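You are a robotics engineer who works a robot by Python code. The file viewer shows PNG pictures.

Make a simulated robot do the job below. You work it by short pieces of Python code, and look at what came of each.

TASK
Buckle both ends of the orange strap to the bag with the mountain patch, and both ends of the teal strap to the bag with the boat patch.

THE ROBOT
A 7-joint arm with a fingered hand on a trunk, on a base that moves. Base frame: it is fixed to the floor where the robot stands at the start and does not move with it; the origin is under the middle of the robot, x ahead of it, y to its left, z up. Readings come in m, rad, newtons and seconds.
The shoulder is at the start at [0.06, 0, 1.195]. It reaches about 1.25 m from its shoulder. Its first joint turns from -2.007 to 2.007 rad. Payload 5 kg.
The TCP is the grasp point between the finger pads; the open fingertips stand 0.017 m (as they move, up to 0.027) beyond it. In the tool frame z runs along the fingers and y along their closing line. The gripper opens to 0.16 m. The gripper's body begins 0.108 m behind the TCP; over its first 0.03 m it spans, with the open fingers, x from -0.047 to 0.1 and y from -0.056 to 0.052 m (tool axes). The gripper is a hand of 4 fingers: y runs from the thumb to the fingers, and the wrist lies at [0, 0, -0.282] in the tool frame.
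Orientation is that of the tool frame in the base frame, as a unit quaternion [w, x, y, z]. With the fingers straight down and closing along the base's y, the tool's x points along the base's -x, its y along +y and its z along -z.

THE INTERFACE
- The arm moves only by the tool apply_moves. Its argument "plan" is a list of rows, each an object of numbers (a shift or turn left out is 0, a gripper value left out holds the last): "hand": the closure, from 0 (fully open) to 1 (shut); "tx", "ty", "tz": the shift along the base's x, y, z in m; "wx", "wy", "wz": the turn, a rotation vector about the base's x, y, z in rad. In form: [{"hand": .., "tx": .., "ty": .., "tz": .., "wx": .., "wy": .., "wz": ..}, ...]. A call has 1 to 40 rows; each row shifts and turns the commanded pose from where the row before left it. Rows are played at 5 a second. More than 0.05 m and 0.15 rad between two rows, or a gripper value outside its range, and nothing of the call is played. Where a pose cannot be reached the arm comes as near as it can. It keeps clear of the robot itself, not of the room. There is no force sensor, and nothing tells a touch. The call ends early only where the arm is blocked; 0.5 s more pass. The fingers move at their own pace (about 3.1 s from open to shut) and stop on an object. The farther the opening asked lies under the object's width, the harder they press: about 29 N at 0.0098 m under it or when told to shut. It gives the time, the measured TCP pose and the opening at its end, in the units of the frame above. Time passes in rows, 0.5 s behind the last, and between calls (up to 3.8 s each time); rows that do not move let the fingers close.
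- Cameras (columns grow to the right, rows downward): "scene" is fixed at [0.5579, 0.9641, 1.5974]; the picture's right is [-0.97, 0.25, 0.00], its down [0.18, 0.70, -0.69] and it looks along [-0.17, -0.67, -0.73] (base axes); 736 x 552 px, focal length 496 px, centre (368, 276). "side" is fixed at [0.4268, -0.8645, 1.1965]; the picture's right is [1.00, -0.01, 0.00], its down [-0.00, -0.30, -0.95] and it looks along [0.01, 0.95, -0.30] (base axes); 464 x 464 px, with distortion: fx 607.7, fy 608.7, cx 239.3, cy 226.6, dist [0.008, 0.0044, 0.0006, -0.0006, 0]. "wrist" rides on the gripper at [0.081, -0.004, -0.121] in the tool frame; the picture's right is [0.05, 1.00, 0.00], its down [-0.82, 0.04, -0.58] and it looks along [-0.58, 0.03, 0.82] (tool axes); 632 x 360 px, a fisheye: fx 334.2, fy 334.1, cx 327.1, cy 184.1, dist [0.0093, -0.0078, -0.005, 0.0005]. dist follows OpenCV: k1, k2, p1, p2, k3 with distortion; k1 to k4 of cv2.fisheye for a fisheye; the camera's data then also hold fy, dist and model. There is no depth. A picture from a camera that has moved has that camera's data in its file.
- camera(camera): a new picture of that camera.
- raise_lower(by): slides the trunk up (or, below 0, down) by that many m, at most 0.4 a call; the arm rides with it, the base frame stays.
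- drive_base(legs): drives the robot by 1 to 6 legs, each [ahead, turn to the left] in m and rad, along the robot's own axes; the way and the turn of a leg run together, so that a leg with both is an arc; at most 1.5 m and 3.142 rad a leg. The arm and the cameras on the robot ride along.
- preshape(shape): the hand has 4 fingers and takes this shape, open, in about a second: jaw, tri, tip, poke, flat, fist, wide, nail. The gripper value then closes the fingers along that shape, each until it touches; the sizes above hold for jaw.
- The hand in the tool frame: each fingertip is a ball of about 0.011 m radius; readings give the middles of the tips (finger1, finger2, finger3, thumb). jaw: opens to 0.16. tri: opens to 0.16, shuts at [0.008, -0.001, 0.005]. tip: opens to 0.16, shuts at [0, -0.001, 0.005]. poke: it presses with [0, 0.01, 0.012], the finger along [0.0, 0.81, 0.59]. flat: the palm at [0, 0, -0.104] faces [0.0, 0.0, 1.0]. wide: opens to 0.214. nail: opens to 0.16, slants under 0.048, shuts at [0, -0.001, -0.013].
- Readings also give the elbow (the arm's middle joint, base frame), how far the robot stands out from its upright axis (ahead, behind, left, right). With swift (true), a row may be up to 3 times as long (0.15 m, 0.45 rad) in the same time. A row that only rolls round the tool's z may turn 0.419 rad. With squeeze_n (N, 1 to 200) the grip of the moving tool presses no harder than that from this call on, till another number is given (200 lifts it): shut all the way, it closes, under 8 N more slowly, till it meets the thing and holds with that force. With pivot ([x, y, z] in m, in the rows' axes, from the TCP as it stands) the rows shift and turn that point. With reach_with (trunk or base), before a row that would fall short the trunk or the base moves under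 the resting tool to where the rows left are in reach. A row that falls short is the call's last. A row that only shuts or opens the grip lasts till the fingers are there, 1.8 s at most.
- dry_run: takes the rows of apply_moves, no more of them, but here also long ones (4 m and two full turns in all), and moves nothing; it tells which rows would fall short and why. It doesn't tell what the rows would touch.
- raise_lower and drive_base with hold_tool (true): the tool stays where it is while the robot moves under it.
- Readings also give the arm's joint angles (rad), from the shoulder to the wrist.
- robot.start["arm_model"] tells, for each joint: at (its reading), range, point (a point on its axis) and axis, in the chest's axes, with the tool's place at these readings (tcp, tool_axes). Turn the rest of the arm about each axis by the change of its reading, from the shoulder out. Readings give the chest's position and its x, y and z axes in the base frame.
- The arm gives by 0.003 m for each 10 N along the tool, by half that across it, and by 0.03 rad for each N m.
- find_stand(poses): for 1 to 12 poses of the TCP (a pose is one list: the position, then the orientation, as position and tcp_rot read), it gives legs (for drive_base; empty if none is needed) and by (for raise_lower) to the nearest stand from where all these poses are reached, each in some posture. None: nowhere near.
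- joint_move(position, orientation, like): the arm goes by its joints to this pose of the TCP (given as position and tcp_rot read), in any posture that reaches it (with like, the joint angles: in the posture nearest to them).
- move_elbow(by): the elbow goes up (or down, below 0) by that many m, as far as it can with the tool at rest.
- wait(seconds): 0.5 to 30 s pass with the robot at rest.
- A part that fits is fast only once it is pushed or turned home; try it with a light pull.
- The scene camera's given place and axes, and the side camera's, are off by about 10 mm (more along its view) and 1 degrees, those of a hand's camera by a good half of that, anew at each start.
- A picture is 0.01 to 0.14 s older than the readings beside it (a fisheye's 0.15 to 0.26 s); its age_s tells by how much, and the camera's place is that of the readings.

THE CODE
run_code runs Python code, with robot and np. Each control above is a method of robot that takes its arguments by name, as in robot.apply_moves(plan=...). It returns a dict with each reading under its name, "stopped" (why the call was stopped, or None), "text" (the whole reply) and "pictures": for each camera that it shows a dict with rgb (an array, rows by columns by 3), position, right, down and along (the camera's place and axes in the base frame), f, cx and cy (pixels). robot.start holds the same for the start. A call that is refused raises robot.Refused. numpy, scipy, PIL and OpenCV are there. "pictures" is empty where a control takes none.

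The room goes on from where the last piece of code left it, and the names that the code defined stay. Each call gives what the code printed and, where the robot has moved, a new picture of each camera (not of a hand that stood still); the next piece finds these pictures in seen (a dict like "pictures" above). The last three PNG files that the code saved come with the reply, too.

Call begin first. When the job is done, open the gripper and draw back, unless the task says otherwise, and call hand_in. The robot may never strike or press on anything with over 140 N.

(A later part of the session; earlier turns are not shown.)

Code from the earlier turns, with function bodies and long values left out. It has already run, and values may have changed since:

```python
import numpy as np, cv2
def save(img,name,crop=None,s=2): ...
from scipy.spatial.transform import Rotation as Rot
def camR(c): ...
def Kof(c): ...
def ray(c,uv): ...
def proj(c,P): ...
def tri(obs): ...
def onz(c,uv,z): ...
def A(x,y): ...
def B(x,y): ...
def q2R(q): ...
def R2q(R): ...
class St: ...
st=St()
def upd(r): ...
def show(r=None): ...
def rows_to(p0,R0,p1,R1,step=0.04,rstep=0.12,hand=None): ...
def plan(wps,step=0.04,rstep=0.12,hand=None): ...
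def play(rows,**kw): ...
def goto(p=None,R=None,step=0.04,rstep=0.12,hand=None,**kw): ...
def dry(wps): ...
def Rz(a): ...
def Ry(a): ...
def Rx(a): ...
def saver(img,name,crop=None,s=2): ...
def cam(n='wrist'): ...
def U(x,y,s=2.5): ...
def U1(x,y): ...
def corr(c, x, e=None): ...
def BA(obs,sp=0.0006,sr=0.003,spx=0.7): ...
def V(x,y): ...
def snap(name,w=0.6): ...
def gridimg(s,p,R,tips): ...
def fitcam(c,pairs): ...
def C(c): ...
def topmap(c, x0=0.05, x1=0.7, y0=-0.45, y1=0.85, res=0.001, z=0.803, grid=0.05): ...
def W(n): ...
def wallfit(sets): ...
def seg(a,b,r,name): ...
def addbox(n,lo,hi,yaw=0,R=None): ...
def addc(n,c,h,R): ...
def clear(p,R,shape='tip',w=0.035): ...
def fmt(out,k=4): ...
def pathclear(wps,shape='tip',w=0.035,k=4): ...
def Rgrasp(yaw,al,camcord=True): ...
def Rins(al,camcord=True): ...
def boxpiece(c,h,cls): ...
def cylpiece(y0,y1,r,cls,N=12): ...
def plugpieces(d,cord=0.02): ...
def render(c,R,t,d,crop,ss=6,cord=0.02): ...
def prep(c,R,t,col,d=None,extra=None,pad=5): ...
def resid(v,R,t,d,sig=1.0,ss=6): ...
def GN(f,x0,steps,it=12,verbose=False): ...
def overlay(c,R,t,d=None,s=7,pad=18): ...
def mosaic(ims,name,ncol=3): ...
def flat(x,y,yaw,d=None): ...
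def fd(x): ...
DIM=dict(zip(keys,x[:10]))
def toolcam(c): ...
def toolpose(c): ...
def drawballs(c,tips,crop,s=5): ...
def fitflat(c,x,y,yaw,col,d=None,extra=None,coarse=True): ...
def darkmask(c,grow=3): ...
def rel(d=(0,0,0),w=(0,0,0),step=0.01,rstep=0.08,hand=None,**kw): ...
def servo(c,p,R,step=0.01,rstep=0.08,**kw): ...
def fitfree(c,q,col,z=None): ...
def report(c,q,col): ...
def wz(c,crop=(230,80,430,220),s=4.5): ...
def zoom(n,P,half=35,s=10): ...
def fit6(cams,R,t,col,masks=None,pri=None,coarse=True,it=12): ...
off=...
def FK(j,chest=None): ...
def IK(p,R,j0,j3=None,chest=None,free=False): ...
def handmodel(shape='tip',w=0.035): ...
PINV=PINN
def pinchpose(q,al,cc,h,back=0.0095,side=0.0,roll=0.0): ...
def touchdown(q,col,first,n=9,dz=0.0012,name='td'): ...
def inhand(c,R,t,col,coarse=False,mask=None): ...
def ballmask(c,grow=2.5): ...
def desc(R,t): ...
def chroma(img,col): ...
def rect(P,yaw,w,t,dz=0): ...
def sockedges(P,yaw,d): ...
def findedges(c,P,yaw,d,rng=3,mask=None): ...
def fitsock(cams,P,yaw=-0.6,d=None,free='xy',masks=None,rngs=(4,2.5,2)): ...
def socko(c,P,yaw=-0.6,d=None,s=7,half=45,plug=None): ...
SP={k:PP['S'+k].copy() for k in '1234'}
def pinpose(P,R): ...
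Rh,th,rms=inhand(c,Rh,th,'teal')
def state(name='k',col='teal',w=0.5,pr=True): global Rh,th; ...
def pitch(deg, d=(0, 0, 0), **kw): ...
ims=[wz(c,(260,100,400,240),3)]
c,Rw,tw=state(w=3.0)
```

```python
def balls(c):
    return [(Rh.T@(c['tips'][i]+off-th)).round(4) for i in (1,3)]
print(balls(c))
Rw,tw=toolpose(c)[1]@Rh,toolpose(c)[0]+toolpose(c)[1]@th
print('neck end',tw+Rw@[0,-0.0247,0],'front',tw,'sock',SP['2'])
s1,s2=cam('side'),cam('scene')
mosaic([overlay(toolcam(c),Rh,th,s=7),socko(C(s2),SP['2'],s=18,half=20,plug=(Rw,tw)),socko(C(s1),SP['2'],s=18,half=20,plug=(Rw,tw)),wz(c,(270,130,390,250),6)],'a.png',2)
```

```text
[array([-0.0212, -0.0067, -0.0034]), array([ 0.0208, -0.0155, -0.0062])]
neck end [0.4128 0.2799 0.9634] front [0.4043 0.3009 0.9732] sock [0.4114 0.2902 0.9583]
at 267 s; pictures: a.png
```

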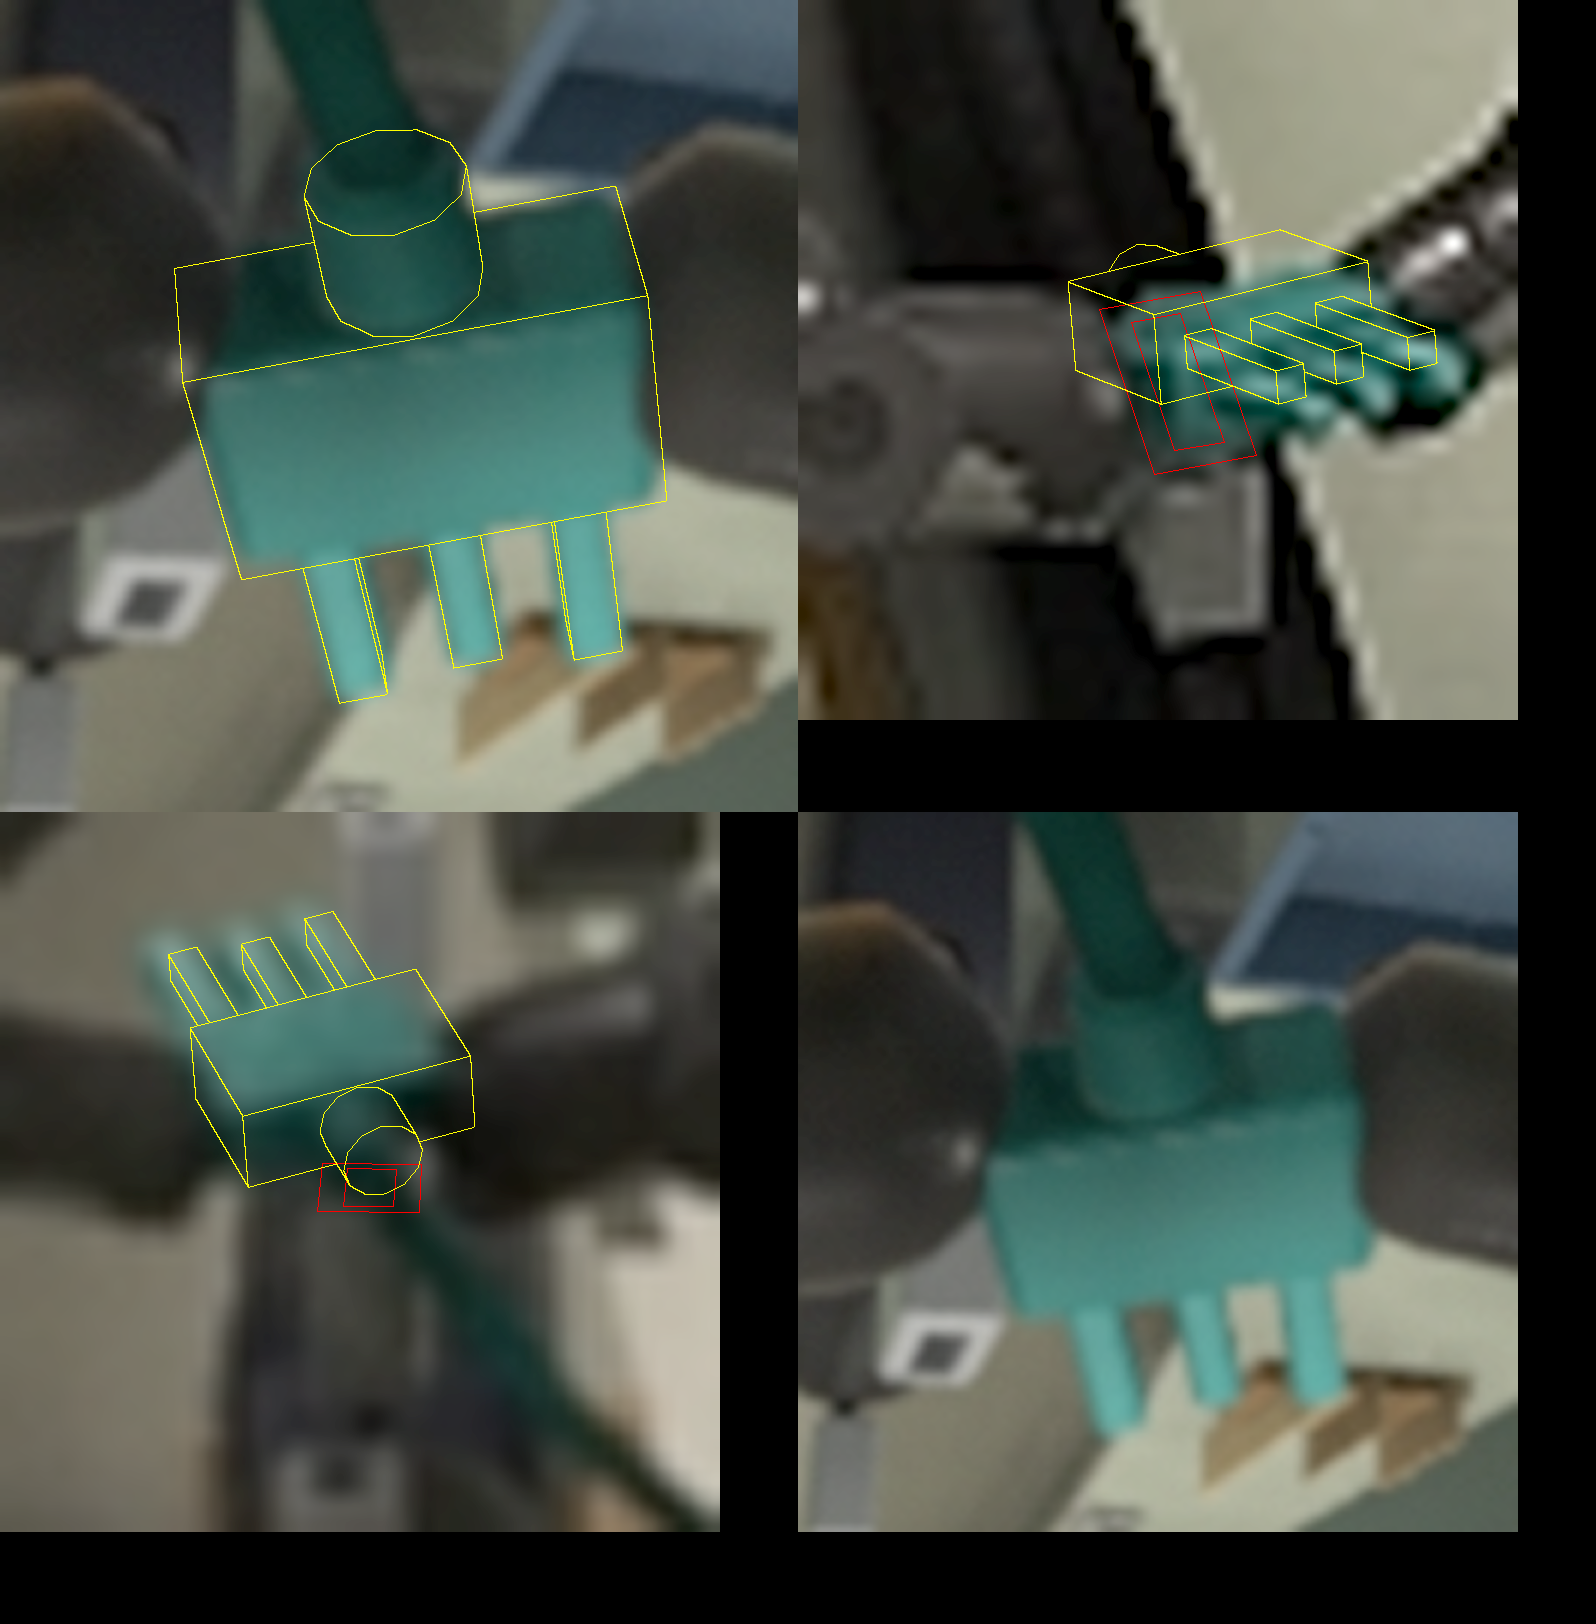

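```python
play([{'hand':0.906,'tz':0.001},{'tz':0.001}]+[{}]*3,squeeze_n=200); c,Rw,tw=state(); print(st.r['fingertips'],balls(c)); ims=[wz(c,(260,110,400,250),4)]
c,Rw,tw=state(w=2.0); print(st.r['fingertips'],balls(c)); ims.append(wz(c,(260,110,400,250),4))
mosaic(ims,'a.png',3)
```

```text
alpha 6.8  yaw 10.5 roll 5.6  pinch in plug frame[-0.0013 -0.0101 -0.0054] rms 0.107 w 0.0165 | pinch [0.4073 0.293  0.9675] axis [-0.33   0.833  0.444]
[[0.0298, 0.1048, -0.0009], [-0.0005, 0.0177, -0.0119], [-0.0299, 0.1044, -0.001], [0.0006, -0.023, -0.0134]] [array([-0.0196, -0.0061, -0.0045]), array([ 0.0201, -0.0148, -0.0071])]
alpha 6.8  yaw 10.4 roll 6.0  pinch in plug frame[-0.0014 -0.0101 -0.0054] rms 0.107 w 0.0168 | pinch [0.4073 0.293  0.9676] axis [-0.329  0.834  0.444]
[[0.03, 0.1051, 0.0002], [-0.0005, 0.0177, -0.0119], [-0.0302, 0.1027, 0.0], [0.0006, -0.023, -0.0134]] [array([-0.0196, -0.0062, -0.0044]), array([ 0.0201, -0.0147, -0.0072])]
at 271 s; pictures: scene, wrist, side, a.png
```

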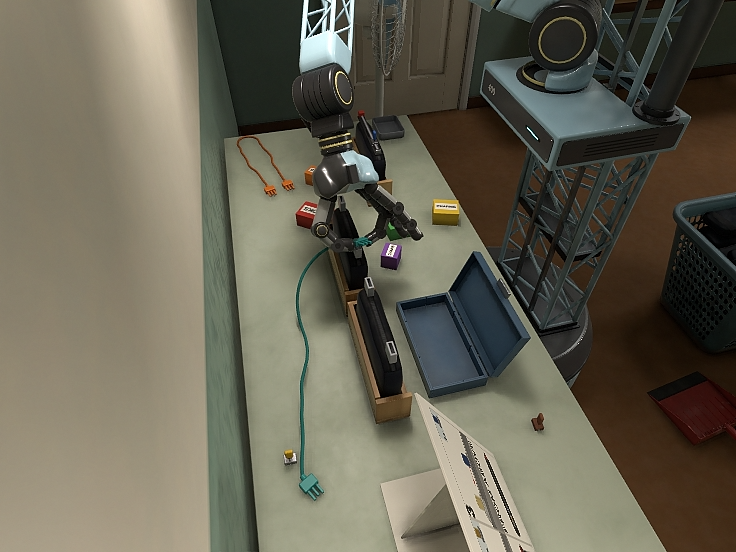

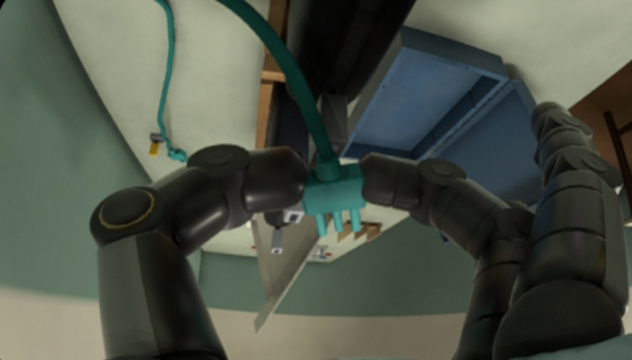

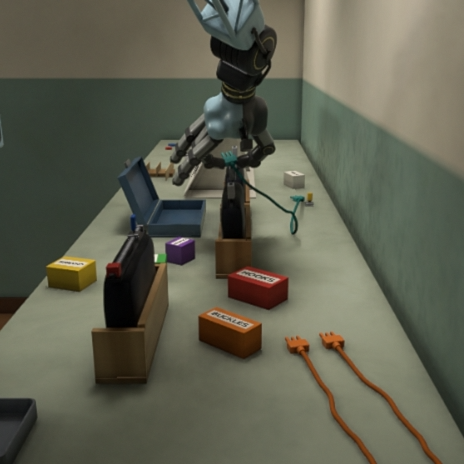

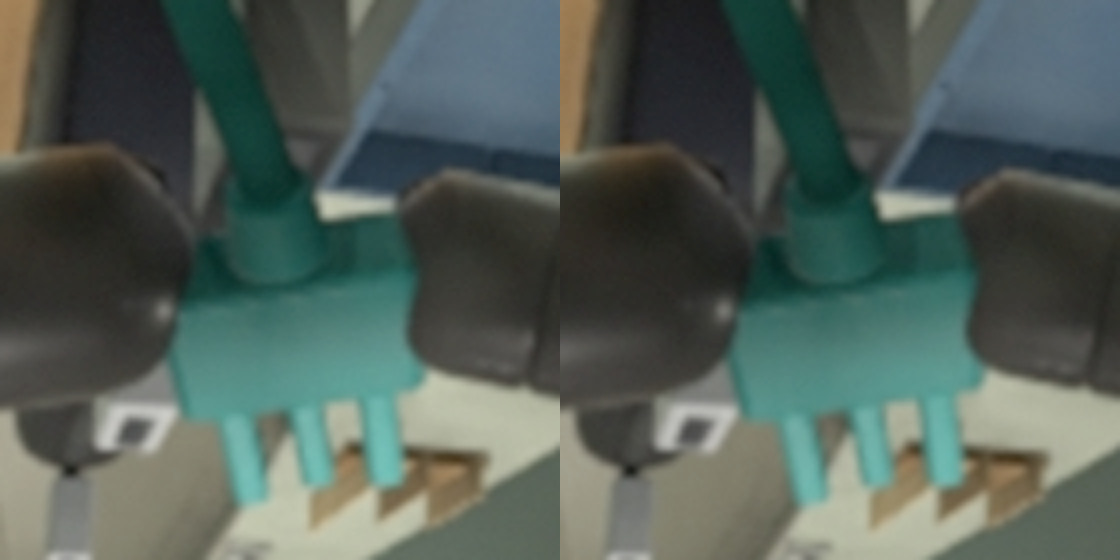

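```python
def Rplug(cc=True,yaw=-0.6):
    Y=np.array([0,0,-1.]); Z=np.array([-1.,0,0]); return Rz(yaw)@np.c_[np.cross(Y,Z),Y,Z]
TIP=np.array([0,DIM['pl'],0])
def handfor(Ptip,Rw):
    R=Rw@Rh.T; return np.array(Ptip)-R@(th+Rh@TIP),R
for dz in (0.02,0,-0.01,-0.0177):
    p,R=handfor(SP['2']+[0,0,dz],Rplug()); print(dz,p,R[:,2],R[:,1],fmt(clear(p,R,'nail',0.02),5))
p,R=handfor(SP['2']+[0.01,0,0.04],Rplug())
wps=[(st.p+[0.015,0,0.04],None),([0.43,0.30,1.02],Rgrasp(140,15)),([0.43,0.30,1.03],Rgrasp(180,-30)),(p,R),(p+[-0.01,0,-0.055],R)]
pathclear(wps[:4],'nail',0.02); dry(wps);
```

```text
0.02 [0.4282 0.2876 1.0031] [ 0.9887 -0.0938 -0.117 ] [-0.114  -0.977  -0.1805] S1 0.004(sparetip), bagB 0.012(sparetip), S2 0.032(fingertip), lid 0.049(wrist), S3 0.053(thumb)
0 [0.4282 0.2876 0.9831] [ 0.9887 -0.0938 -0.117 ] [-0.114  -0.977  -0.1805] bagB -0.008(sparetip), S1 0.004(sparetip), S2 0.013(fingertip), lid 0.031(wrist), S3 0.035(thumb)
-0.01 [0.4282 0.2876 0.9731] [ 0.9887 -0.0938 -0.117 ] [-0.114  -0.977  -0.1805] bagB -0.018(sparetip), S2 0.004(fingertip), S1 0.006(sparetip), lid 0.022(wrist), S3 0.028(thumb)
-0.0177 [0.4282 0.2876 0.9654] [ 0.9887 -0.0938 -0.117 ] [-0.114  -0.977  -0.1805] bagB -0.023(sparein), S2 -0.001(fingertip), S1 0.005(sparetip), lid 0.015(wrist), S3 0.022(thumb)
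 leg 0 S2 0.004(thumbtip), bagB 0.025(fingertip), S1 0.039(cam), bagM 0.058(thumbtip)
 leg 1 S2 0.037(fingertip), S1 0.060(sparein), bagB 0.062(sparein), S3 0.084(thumbtip)
 leg 2 S1 0.056(sparein), S2 0.061(fingertip), bagB 0.070(sparein), S3 0.077(thumb)
 leg 3 S1 0.009(sparetip), bagB 0.032(sparetip), S2 0.051(sparein), lid 0.065(wrist)
every row is in reach
fingertips at the last pose, as now bent (base frame): [[0.42, 0.179, 0.98], [0.415, 0.27, 0.967], [0.414, 0.191, 0.922], [0.418, 0.31, 0.975]]
at 271 s; pictures: scene, wrist, side
```

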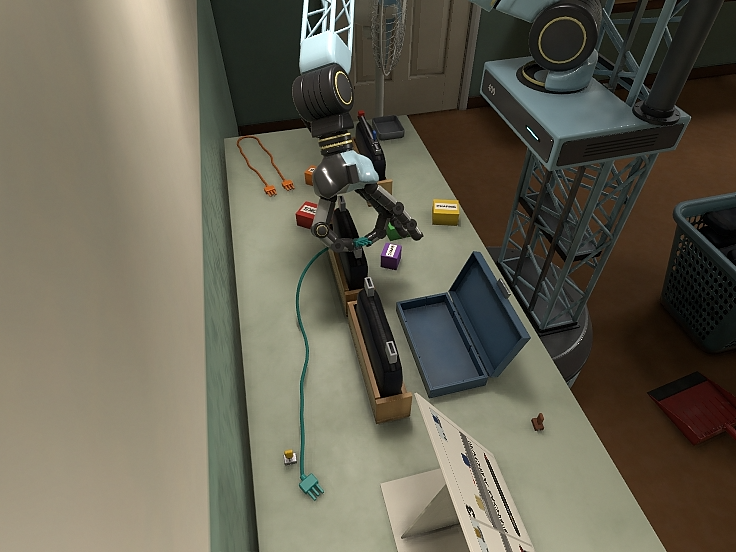

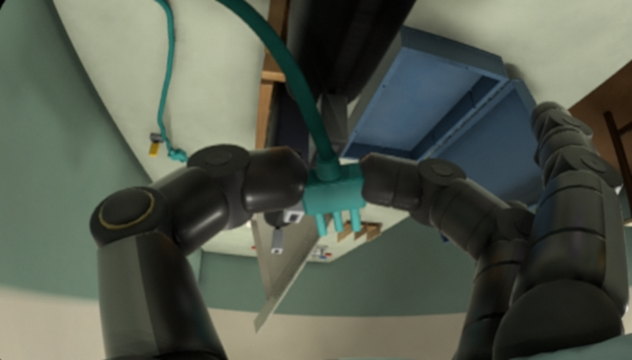

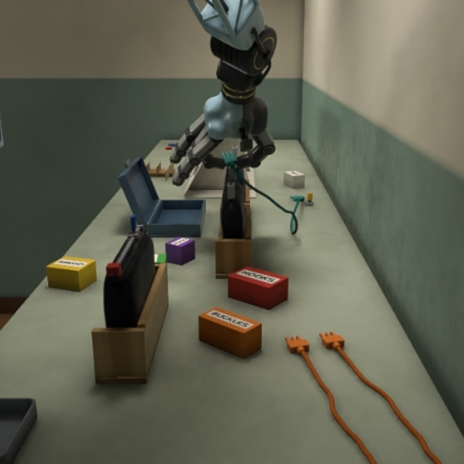

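```python
Rw_t=Rx(-10)@Rplug()
p,R=handfor(SP['2']+[0.008,0,0.025],Rw_t); print(R[:,1],R[:,2],Rw_t[:,1])
for dz in (0.02,0,-0.01,-0.0177): print(dz,fmt(clear(*handfor(SP['2']+[0,0,dz],Rw_t),'nail',0.02),5))
def slerp(Ra,Rb,t): return Rot.from_rotvec(Rot.from_matrix(Rb@Ra.T).as_rotvec()*t).as_matrix()@Ra
pin0=st.p+st.R@PINV; pin1=p+R@PINV; print(pin0,pin1)
wps=[pinpose(pin0+[0.012,0.003,0.03],st.R)]+[pinpose([0.425,0.298,z],slerp(st.R,R,t)) for t,z in((0.25,1.005),(0.5,1.015),(0.75,1.02))]+[(p,R)]
pathclear(wps,'nail',0.02); dry(wps);
```

```text
[-0.114  -0.9934 -0.0081] [ 0.9887 -0.1126 -0.0989] [ 0.     -0.1736 -0.9848]
0.02 S1 0.009(sparetip), bagB 0.031(sparein), S2 0.035(fingertip), S3 0.040(thumb), lid 0.043(wrist)
0 S1 0.002(sparetip), bagB 0.011(sparein), S2 0.015(fingertip), S3 0.023(thumb), lid 0.025(wrist)
-0.01 bagB 0.001(sparein), S1 0.002(sparetip), S2 0.006(fingertip), lid 0.016(wrist), S3 0.016(thumb)
-0.0177 bagB -0.006(sparein), S2 -0.002(fingertip), S1 0.002(sparetip), lid 0.009(wrist), S3 0.012(thumb)
[0.408 0.296 0.966] [0.4248 0.2936 1.0109]
 leg 0 S2 0.004(thumbtip), bagB 0.025(fingertip), S1 0.039(cam), bagM 0.058(thumbtip)
 leg 1 S2 0.027(fingertip), bagB 0.040(sparein), S1 0.072(cam), S3 0.076(thumbtip)
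 leg 2 S2 0.029(fingertip), bagB 0.034(sparein), S1 0.045(sparein), standB 0.076(sparein)
 leg 3 bagB 0.019(sparein), S2 0.035(fingertip), S1 0.039(sparetip), standB 0.071(sparein)
 leg 4 S1 0.011(sparetip), bagB 0.019(sparein), S2 0.040(fingertip), S3 0.044(thumb)
every row is in reach
fingertips at the last pose, as now bent (base frame): [[0.428, 0.187, 1.038], [0.423, 0.274, 1.01], [0.422, 0.189, 0.979], [0.426, 0.315, 1.011]]
at 271 s; pictures: scene, wrist, side
```

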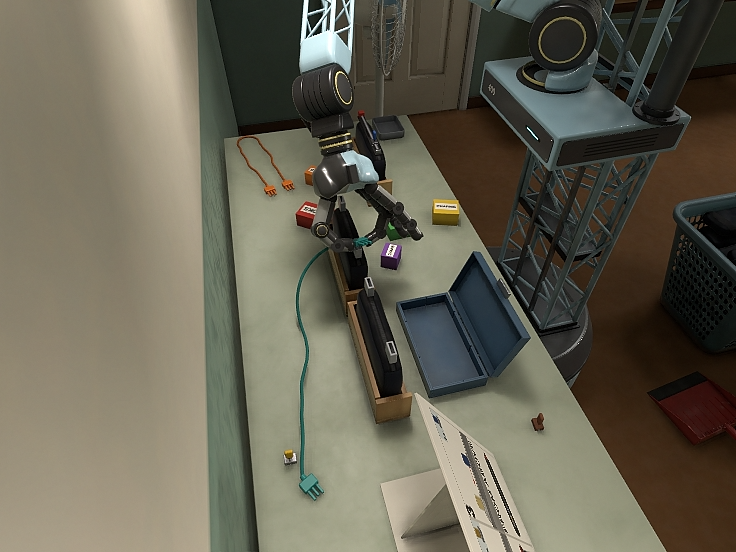

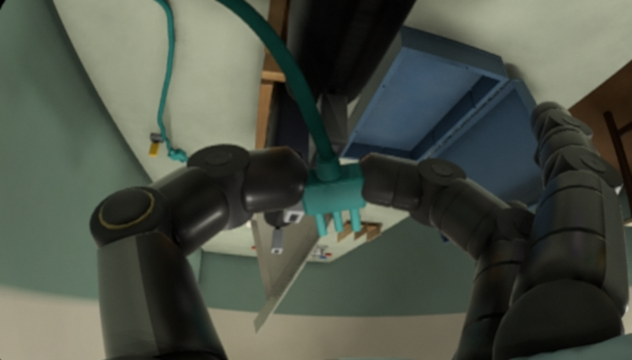

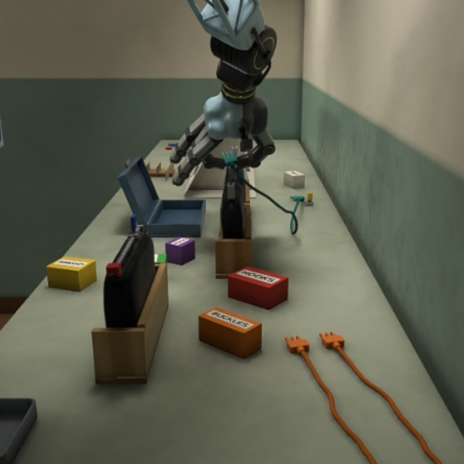

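```python
ims=[]
for w_ in wps[:3]:
    play(plan([w_],step=0.008,rstep=0.05)); c,Rw,tw=state(); ims+=[wz(c,(260,110,400,250),3),zoom('scene',[0.54,0.48,0.83],140,1.5)]
    if st.r['gripper_width']<0.0155: break
show(); mosaic(ims,'a.png',4)
```

```text
alpha 5.1  yaw 10.6 roll 5.3  pinch in plug frame[-0.0014 -0.0111 -0.0046] rms 0.102 w 0.0168 | pinch [0.4189 0.2946 0.9968] axis [-0.331  0.818  0.47 ]
alpha -8.1  yaw 10.7 roll 5.4  pinch in plug frame[-0.0014 -0.0122 -0.0028] rms 0.070 w 0.0168 | pinch [0.4227 0.2974 1.005 ] axis [-0.622  0.759  0.194]
alpha -30.6  yaw 8.4 roll 5.2  pinch in plug frame[-0.0007 -0.0129 -0.0012] rms 0.070 w 0.0166 | pinch [0.4234 0.2957 1.0141] axis [-0.831  0.556  0.035]
t 280.5 pos [0.4302, 0.296, 1.0038] q [-0.088, 0.876, -0.394, 0.265] w 0.0166 stopped None
  j [0.038, 0.597, 0.834, 2.215, -1.623, 0.784, -1.838] elbow [0.1888, 0.0213, 1.5915] tips [[0.0302, 0.1047, -0.0012], [-0.0005, 0.0177, -0.0119], [-0.0301, 0.1053, -0.0008], [0.0006, -0.023, -0.0134]]
at 285 s; pictures: scene, wrist, side, a.png
```

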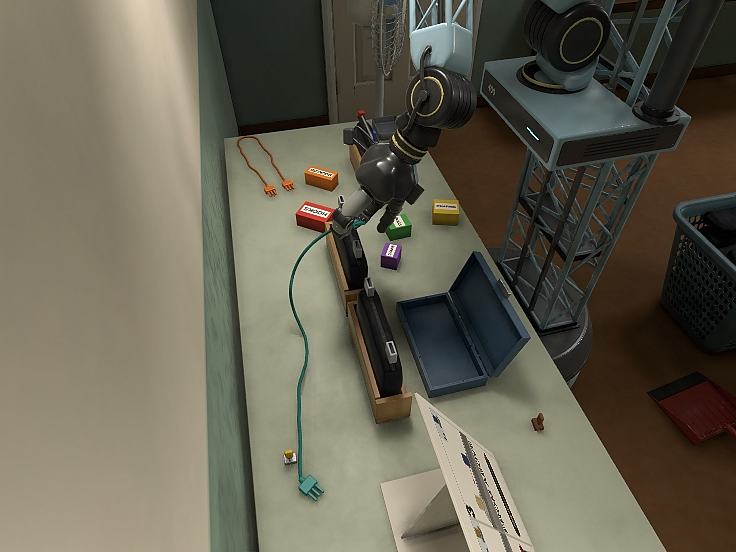

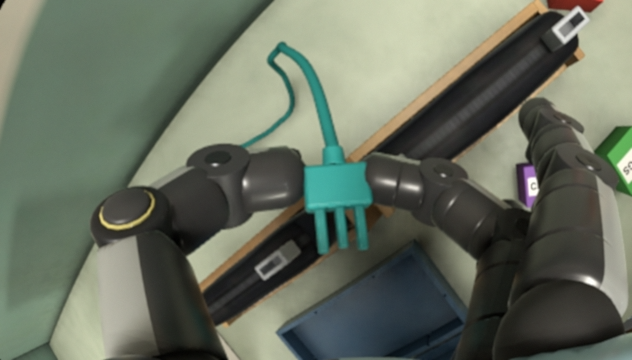

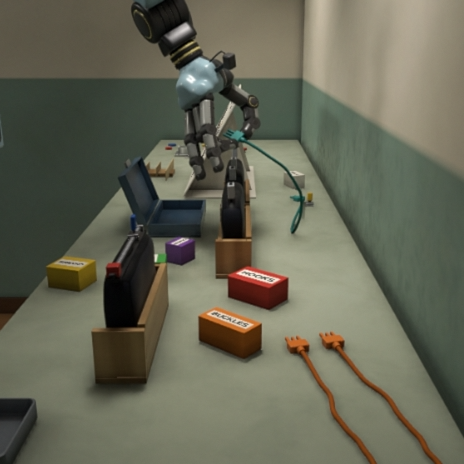

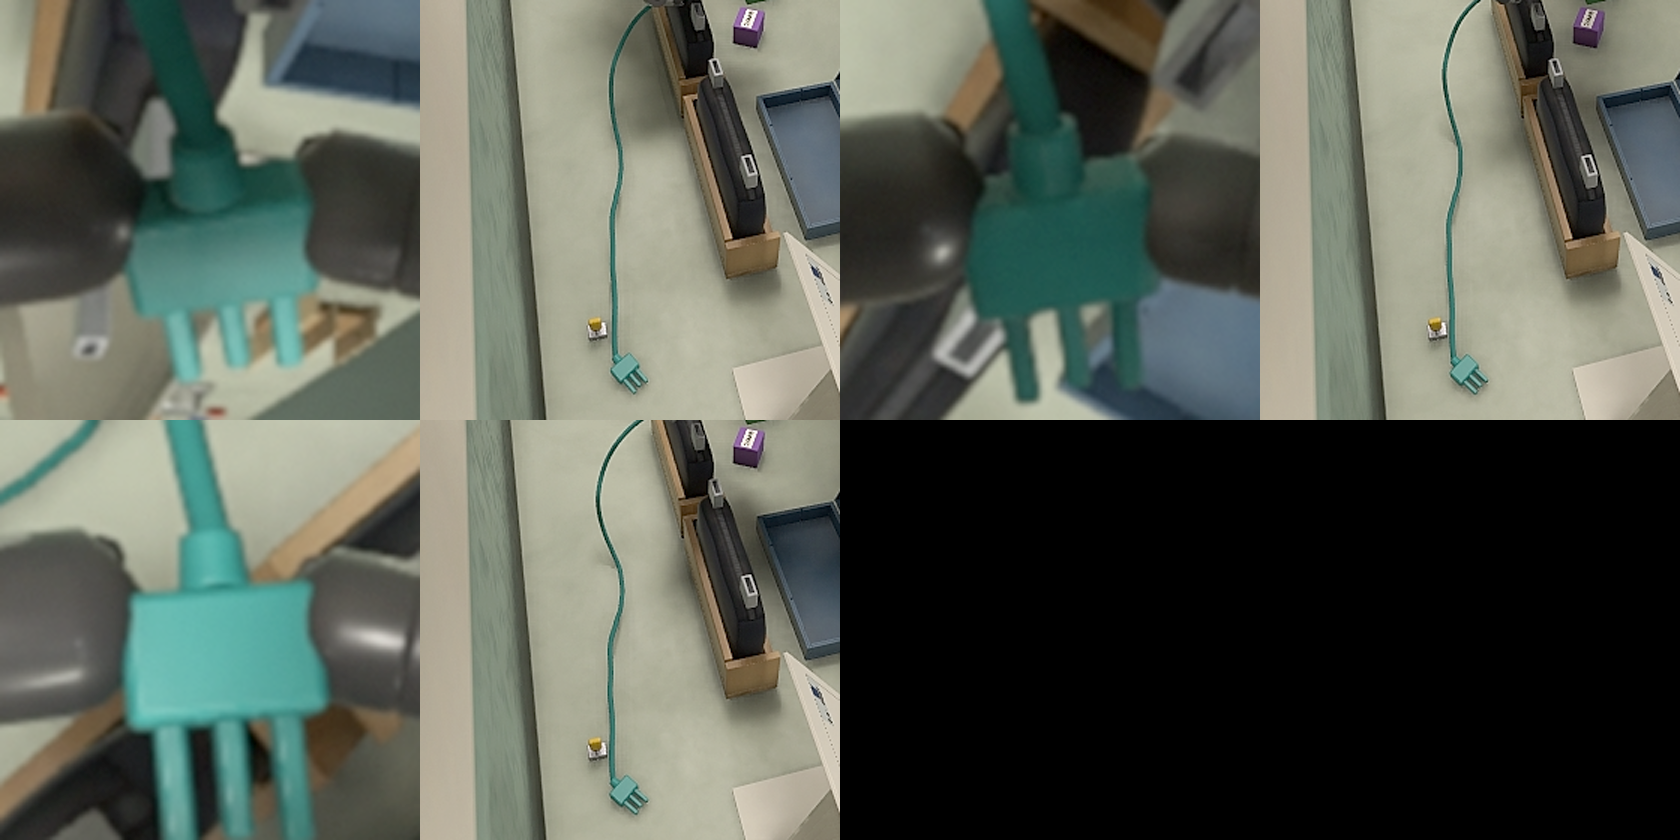

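```python
Rl=Rgrasp(165,-5)
wps=[pinpose([0.49,0.27,1.01],slerp(st.R,Rl,0.5)),pinpose([0.535,0.24,0.99],Rl),pinpose([0.535,0.22,0.87],Rl)]
pathclear(wps,'nail',0.02); dry(wps)
ims=[]
for w_ in wps:
    play(plan([w_],step=0.01,rstep=0.05)); c,Rw,tw=state(); print(balls(c)); ims+=[wz(c,(260,110,400,250),3),zoom('scene',[0.54,0.48,0.83],140,1.5)]
    if st.r['gripper_width']<0.0155: break
show(); mosaic(ims,'a.png',4)
```

```text
leg 0 S1 0.021(sparetip), bagB 0.024(sparein), S2 0.035(fingertip), standB 0.076(sparein)
 leg 1 S1 0.017(sparetip), bagB 0.031(sparein), wall 0.043(cam), S2 0.065(sparein)
 leg 2 standB 0.018(sparetip), bagB 0.032(sparetip), wall 0.043(cam), table 0.044(sparein)
would fall short: row 4, 5, 6 (row 4: joint 7 at its end (1 is at the shoulder); short by 0.016 m and 0.105 rad; another posture of the arm reaches the last pose; with reach_with the robot looks for a place from which the rows are in reach)
fingertips at the last pose, as now bent (base frame): [[0.539, 0.118, 0.858], [0.529, 0.202, 0.87], [0.482, 0.133, 0.853], [0.54, 0.243, 0.872]]
alpha -29.4  yaw 8.1 roll -2.6  pinch in plug frame[ 0.0005 -0.013  -0.002 ] rms 0.159 w 0.0167 | pinch [0.4889 0.2675 1.0119] axis [-0.925  0.322  0.202]
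[array([-0.019 , -0.0113, -0.0044]), array([ 0.0225, -0.016 , -0.0006])]
alpha -30.7  yaw 6.9 roll 3.7  pinch in plug frame[ 0.0008 -0.0132 -0.0025] rms 0.112 w 0.0169 | pinch [0.5215 0.2476 0.9955] axis [-0.914  0.175  0.365]
[array([-0.0188, -0.012 , -0.0027]), array([ 0.0228, -0.0158, -0.0035])]
alpha -30.8  yaw 6.5 roll 4.2  pinch in plug frame[ 0.0005 -0.0132 -0.0029] rms 0.112 w 0.0172 | pinch [0.5214 0.243  0.9759] axis [-0.909  0.18   0.375]
[array([-0.0191, -0.0122, -0.0023]), array([ 0.0225, -0.0156, -0.0042])]
t 306.8 pos [0.5245, 0.2457, 0.9636] q [-0.007, 0.983, -0.167, 0.074] w 0.0172 stopped None
  j [0.487, 1.374, 1.499, 1.841, -1.55, 1.429, -3.011] elbow [0.3394, -0.1897, 1.2915] tips [[0.0301, 0.0951, 0.0046], [0.0006, 0.0186, -0.0115], [-0.0304, 0.0939, 0.0045], [0.0001, -0.0232, -0.0133]]
at 311 s; pictures: scene, wrist, side, a.png
```

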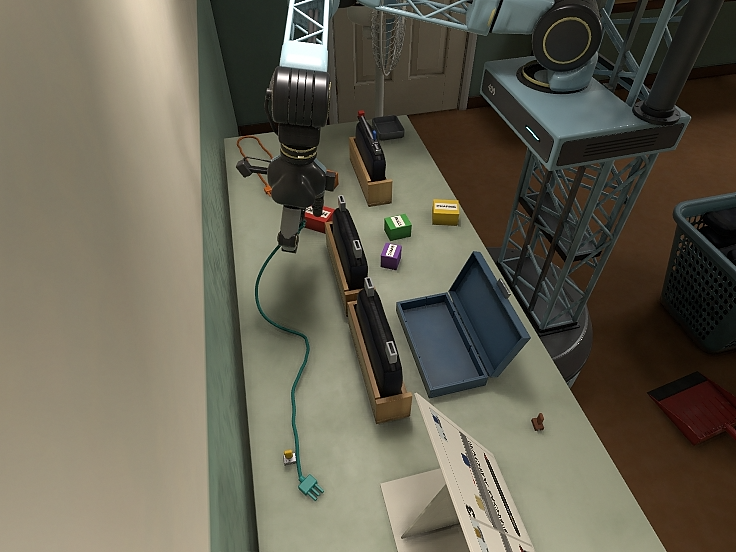

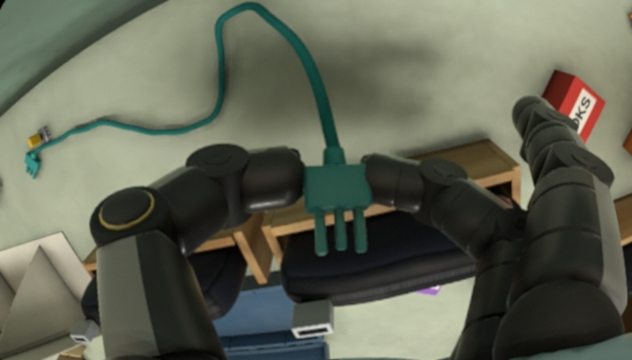

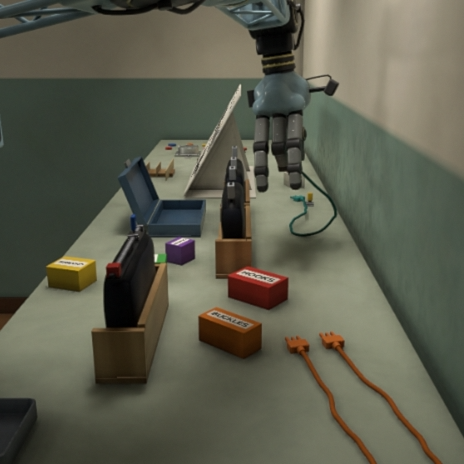

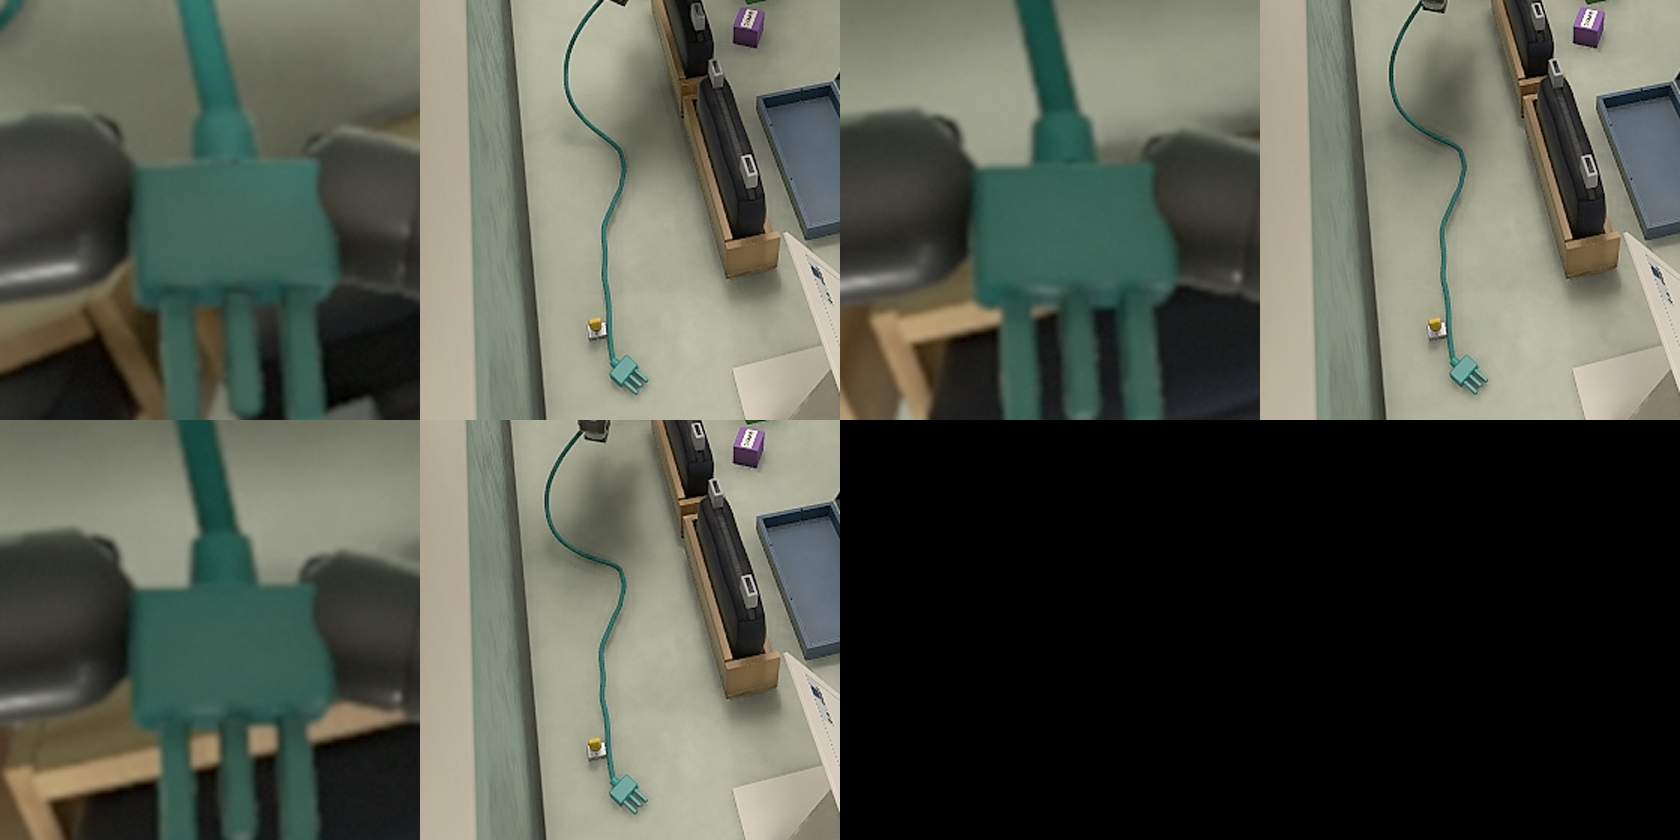

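```python
def ok(wps,verbose=False):
    t=robot.dry_run(plan=plan(wps,0.05,0.15)[:40])['text']; good='every row is in reach' in t
    if verbose or not good: print(t.split('\n')[0])
    return good
def go(wps,step=0.012,rstep=0.06,shape=None,w=None,minc=0.004,**kw):
    assert ok(wps),'not in reach'
    return play(plan(wps,step,rstep),**kw)
for yaw,x,y in((150,0.555,0.21),(142,0.567,0.21),(135,0.572,0.21)):
    Rl=Rgrasp(yaw,0); wps=[pinpose([x-0.01,y+0.02,0.97],Rl),pinpose([x,y,0.85],Rl),pinpose([x,y,0.812],Rl)]
    print(yaw,ok(wps)); print(fmt(clear(*wps[-1],'nail',0.035),5))
```

```text
150 True
table 0.003(sparetip), standB 0.012(sparetip), wall 0.020(cam), bagB 0.026(sparetip), hooks 0.047(sparetip)
142 True
table 0.003(sparetip), standB 0.011(sparetip), wall 0.014(cam), bagB 0.025(sparetip), hooks 0.057(sparetip)
135 True
table 0.003(sparetip), standB 0.008(sparetip), wall 0.016(cam), bagB 0.021(sparetip), hooks 0.057(sparetip)
at 317 s; pictures: scene, wrist, side
```

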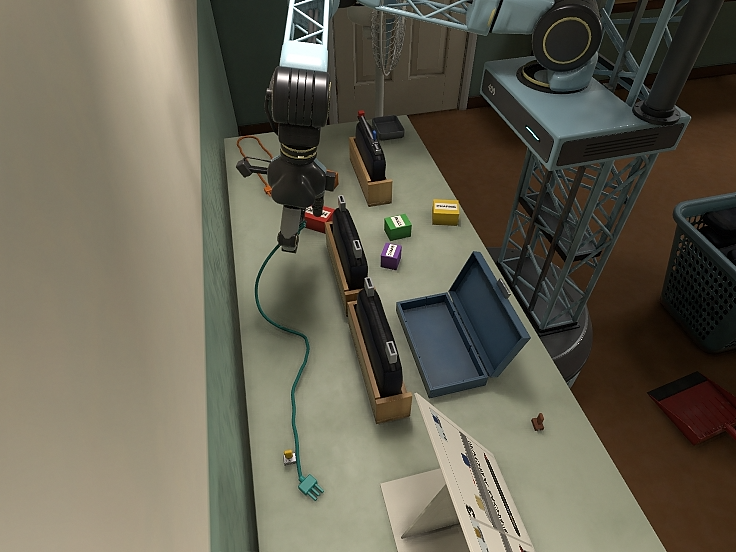

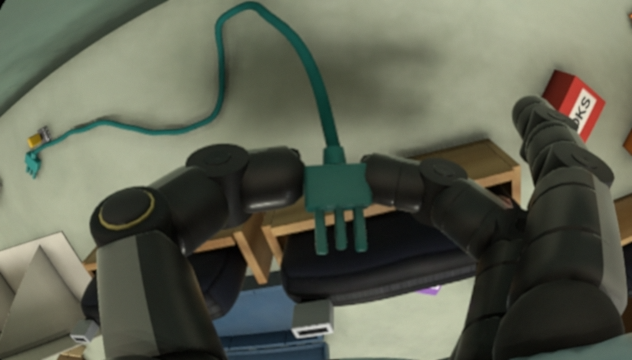

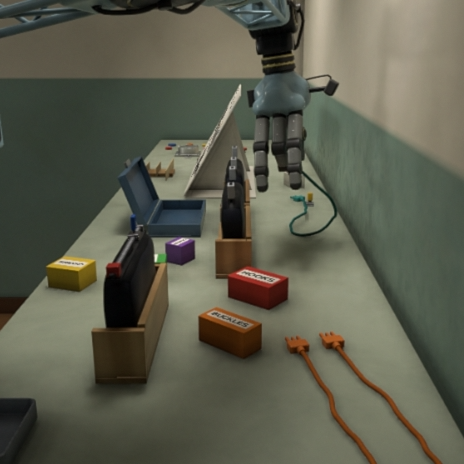

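```python
go([pinpose([0.515,0.255,0.99],Rgrasp(150,-12))]); c,Rw,tw=state(); show(); ims=[wz(c,(260,110,400,270),3)]
for h in (0.93,0.96):
    play([{'hand':h}]+[{}]*4); c,Rw,tw=state(w=1.0); print(st.r['fingertips'],balls(c)); ims.append(wz(c,(260,110,400,270),3))
    if st.r['gripper_width']<0.011: break
mosaic(ims,'a.png',4)
```

```text
alpha -30.6  yaw 7.4 roll -0.7  pinch in plug frame[ 0.0008 -0.0123 -0.0039] rms 0.094 w 0.017 | pinch [0.5121 0.2517 0.9908] axis [-0.879  0.359  0.315]
t 324.7 pos [0.5144, 0.2524, 0.978] q [0.03, 0.961, -0.257, 0.102] w 0.017 stopped None
  j [0.428, 1.318, 1.477, 1.845, -1.548, 1.494, -2.775] elbow [0.342, -0.1602, 1.3158] tips [[0.0301, 0.0951, 0.0046], [0.0002, 0.019, -0.0117], [-0.0304, 0.0939, 0.0045], [0.0001, -0.0232, -0.0133]]
alpha -30.3  yaw 5.5 roll -0.8  pinch in plug frame[ 0.0006 -0.0117 -0.0068] rms 0.098 w 0.017 | pinch [0.5121 0.2516 0.9908] axis [-0.867  0.391  0.31 ]
[[0.0305, 0.0946, 0.0053], [-0.0001, 0.018, -0.012], [-0.0305, 0.0938, 0.0044], [-0.0006, -0.0233, -0.0143]] [array([-0.0183, -0.0103, -0.0079]), array([ 0.0229, -0.0127, -0.0056])]
alpha -39.4  yaw 5.6 roll -7.8  pinch in plug frame[ 0.002  -0.0127 -0.0081] rms 0.121 w 0.0162 | pinch [0.5121 0.2516 0.9908] axis [-0.814  0.36   0.455]
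[[0.0302, 0.0946, 0.0048], [-0.0001, 0.018, -0.012], [-0.03, 0.0953, 0.0046], [0.0006, -0.0213, -0.0155]] [array([-0.0166, -0.0113, -0.0114]), array([ 0.0219, -0.0134, -0.0029])]
at 339 s; pictures: scene, wrist, side, a.png
```

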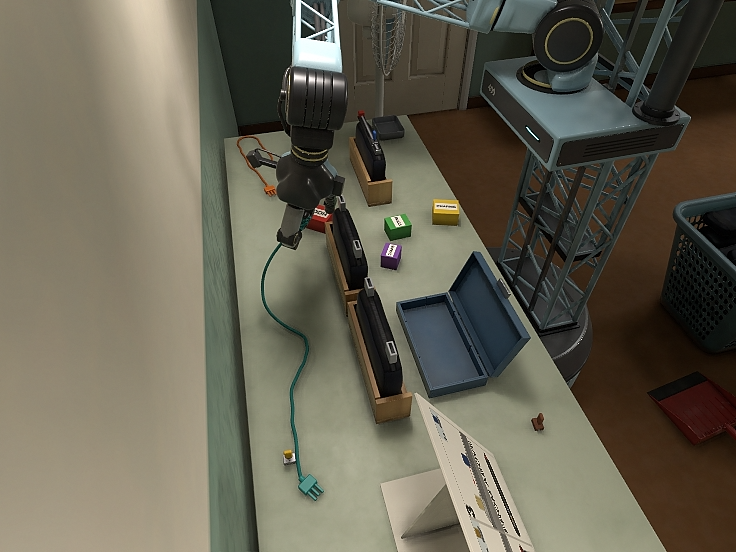

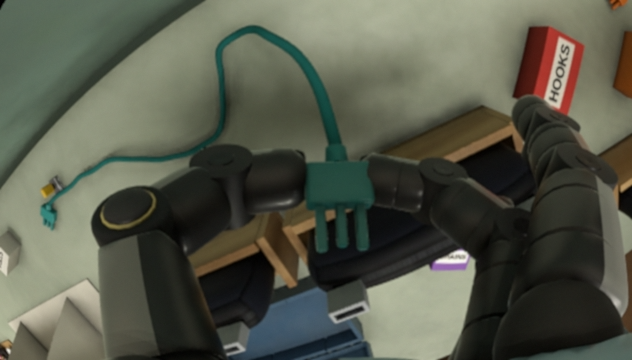

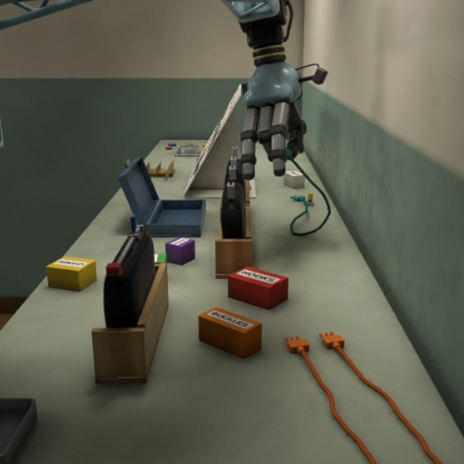

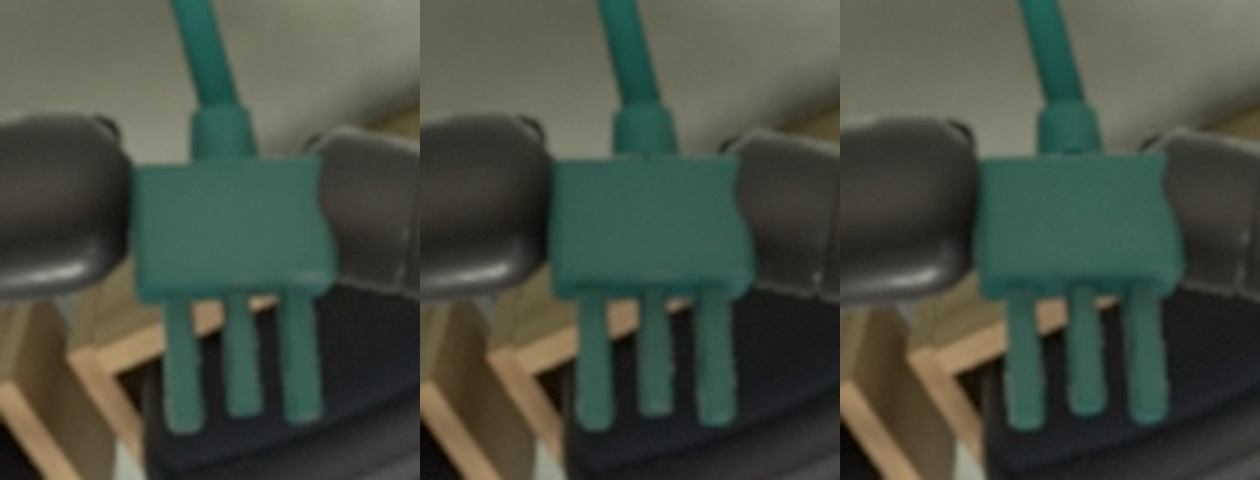

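```python
ims=[]
pin=st.p+st.R@PINV
for k,al in enumerate((-30,-45,-60)):
    w_=pinpose([0.50-0.015*k,0.27,1.01+0.01*k],Rgrasp(155,al)); pathclear([w_],'nail',0.02)
    go([w_],step=0.008,rstep=0.05); c,Rw,tw=state(); ims+=[wz(c,(260,110,400,270),3),zoom('side',st.p,40,6)]
    if st.r['gripper_width']<0.011: break
show(); mosaic(ims,'a.png',4)
```

```text
leg 0 S1 0.018(sparetip), bagB 0.031(sparein), S2 0.075(sparein), wall 0.084(cam)
alpha -62.0  yaw 2.1 roll -2.8  pinch in plug frame[ 0.0008 -0.0122 -0.001 ] rms 0.087 w 0.0161 | pinch [0.4983 0.2701 1.0097] axis [-0.785  0.324  0.528]
 leg 0 S1 0.028(sparetip), bagB 0.042(sparein), S2 0.072(sparein), standB 0.098(sparein)
alpha -69.5  yaw 4.5 roll -5.3  pinch in plug frame[ 0.0017 -0.0123 -0.0018] rms 0.083 w 0.0162 | pinch [0.484  0.2685 1.0195] axis [-0.856  0.312  0.413]
 leg 0 S1 0.030(sparetip), bagB 0.047(sparein), S2 0.070(sparein), S3 0.087(palm)
alpha -76.8  yaw 4.2 roll 0.7  pinch in plug frame[ 0.001  -0.0107 -0.0012] rms 0.084 w 0.0162 | pinch [0.4681 0.2678 1.0296] axis [-0.893  0.342  0.291]
t 362.0 pos [0.4786, 0.2645, 1.0221] q [0.111, 0.847, -0.187, 0.486] w 0.0162 stopped None
  j [0.096, 1.026, 1.101, 2.166, -2.014, 1.716, -2.222] elbow [0.3218, 0.0007, 1.441] tips [[0.03, 0.0955, 0.0035], [-0.0001, 0.018, -0.012], [-0.0297, 0.0936, 0.0046], [0.0016, -0.0211, -0.014]]
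at 367 s; pictures: scene, wrist, side, a.png
```

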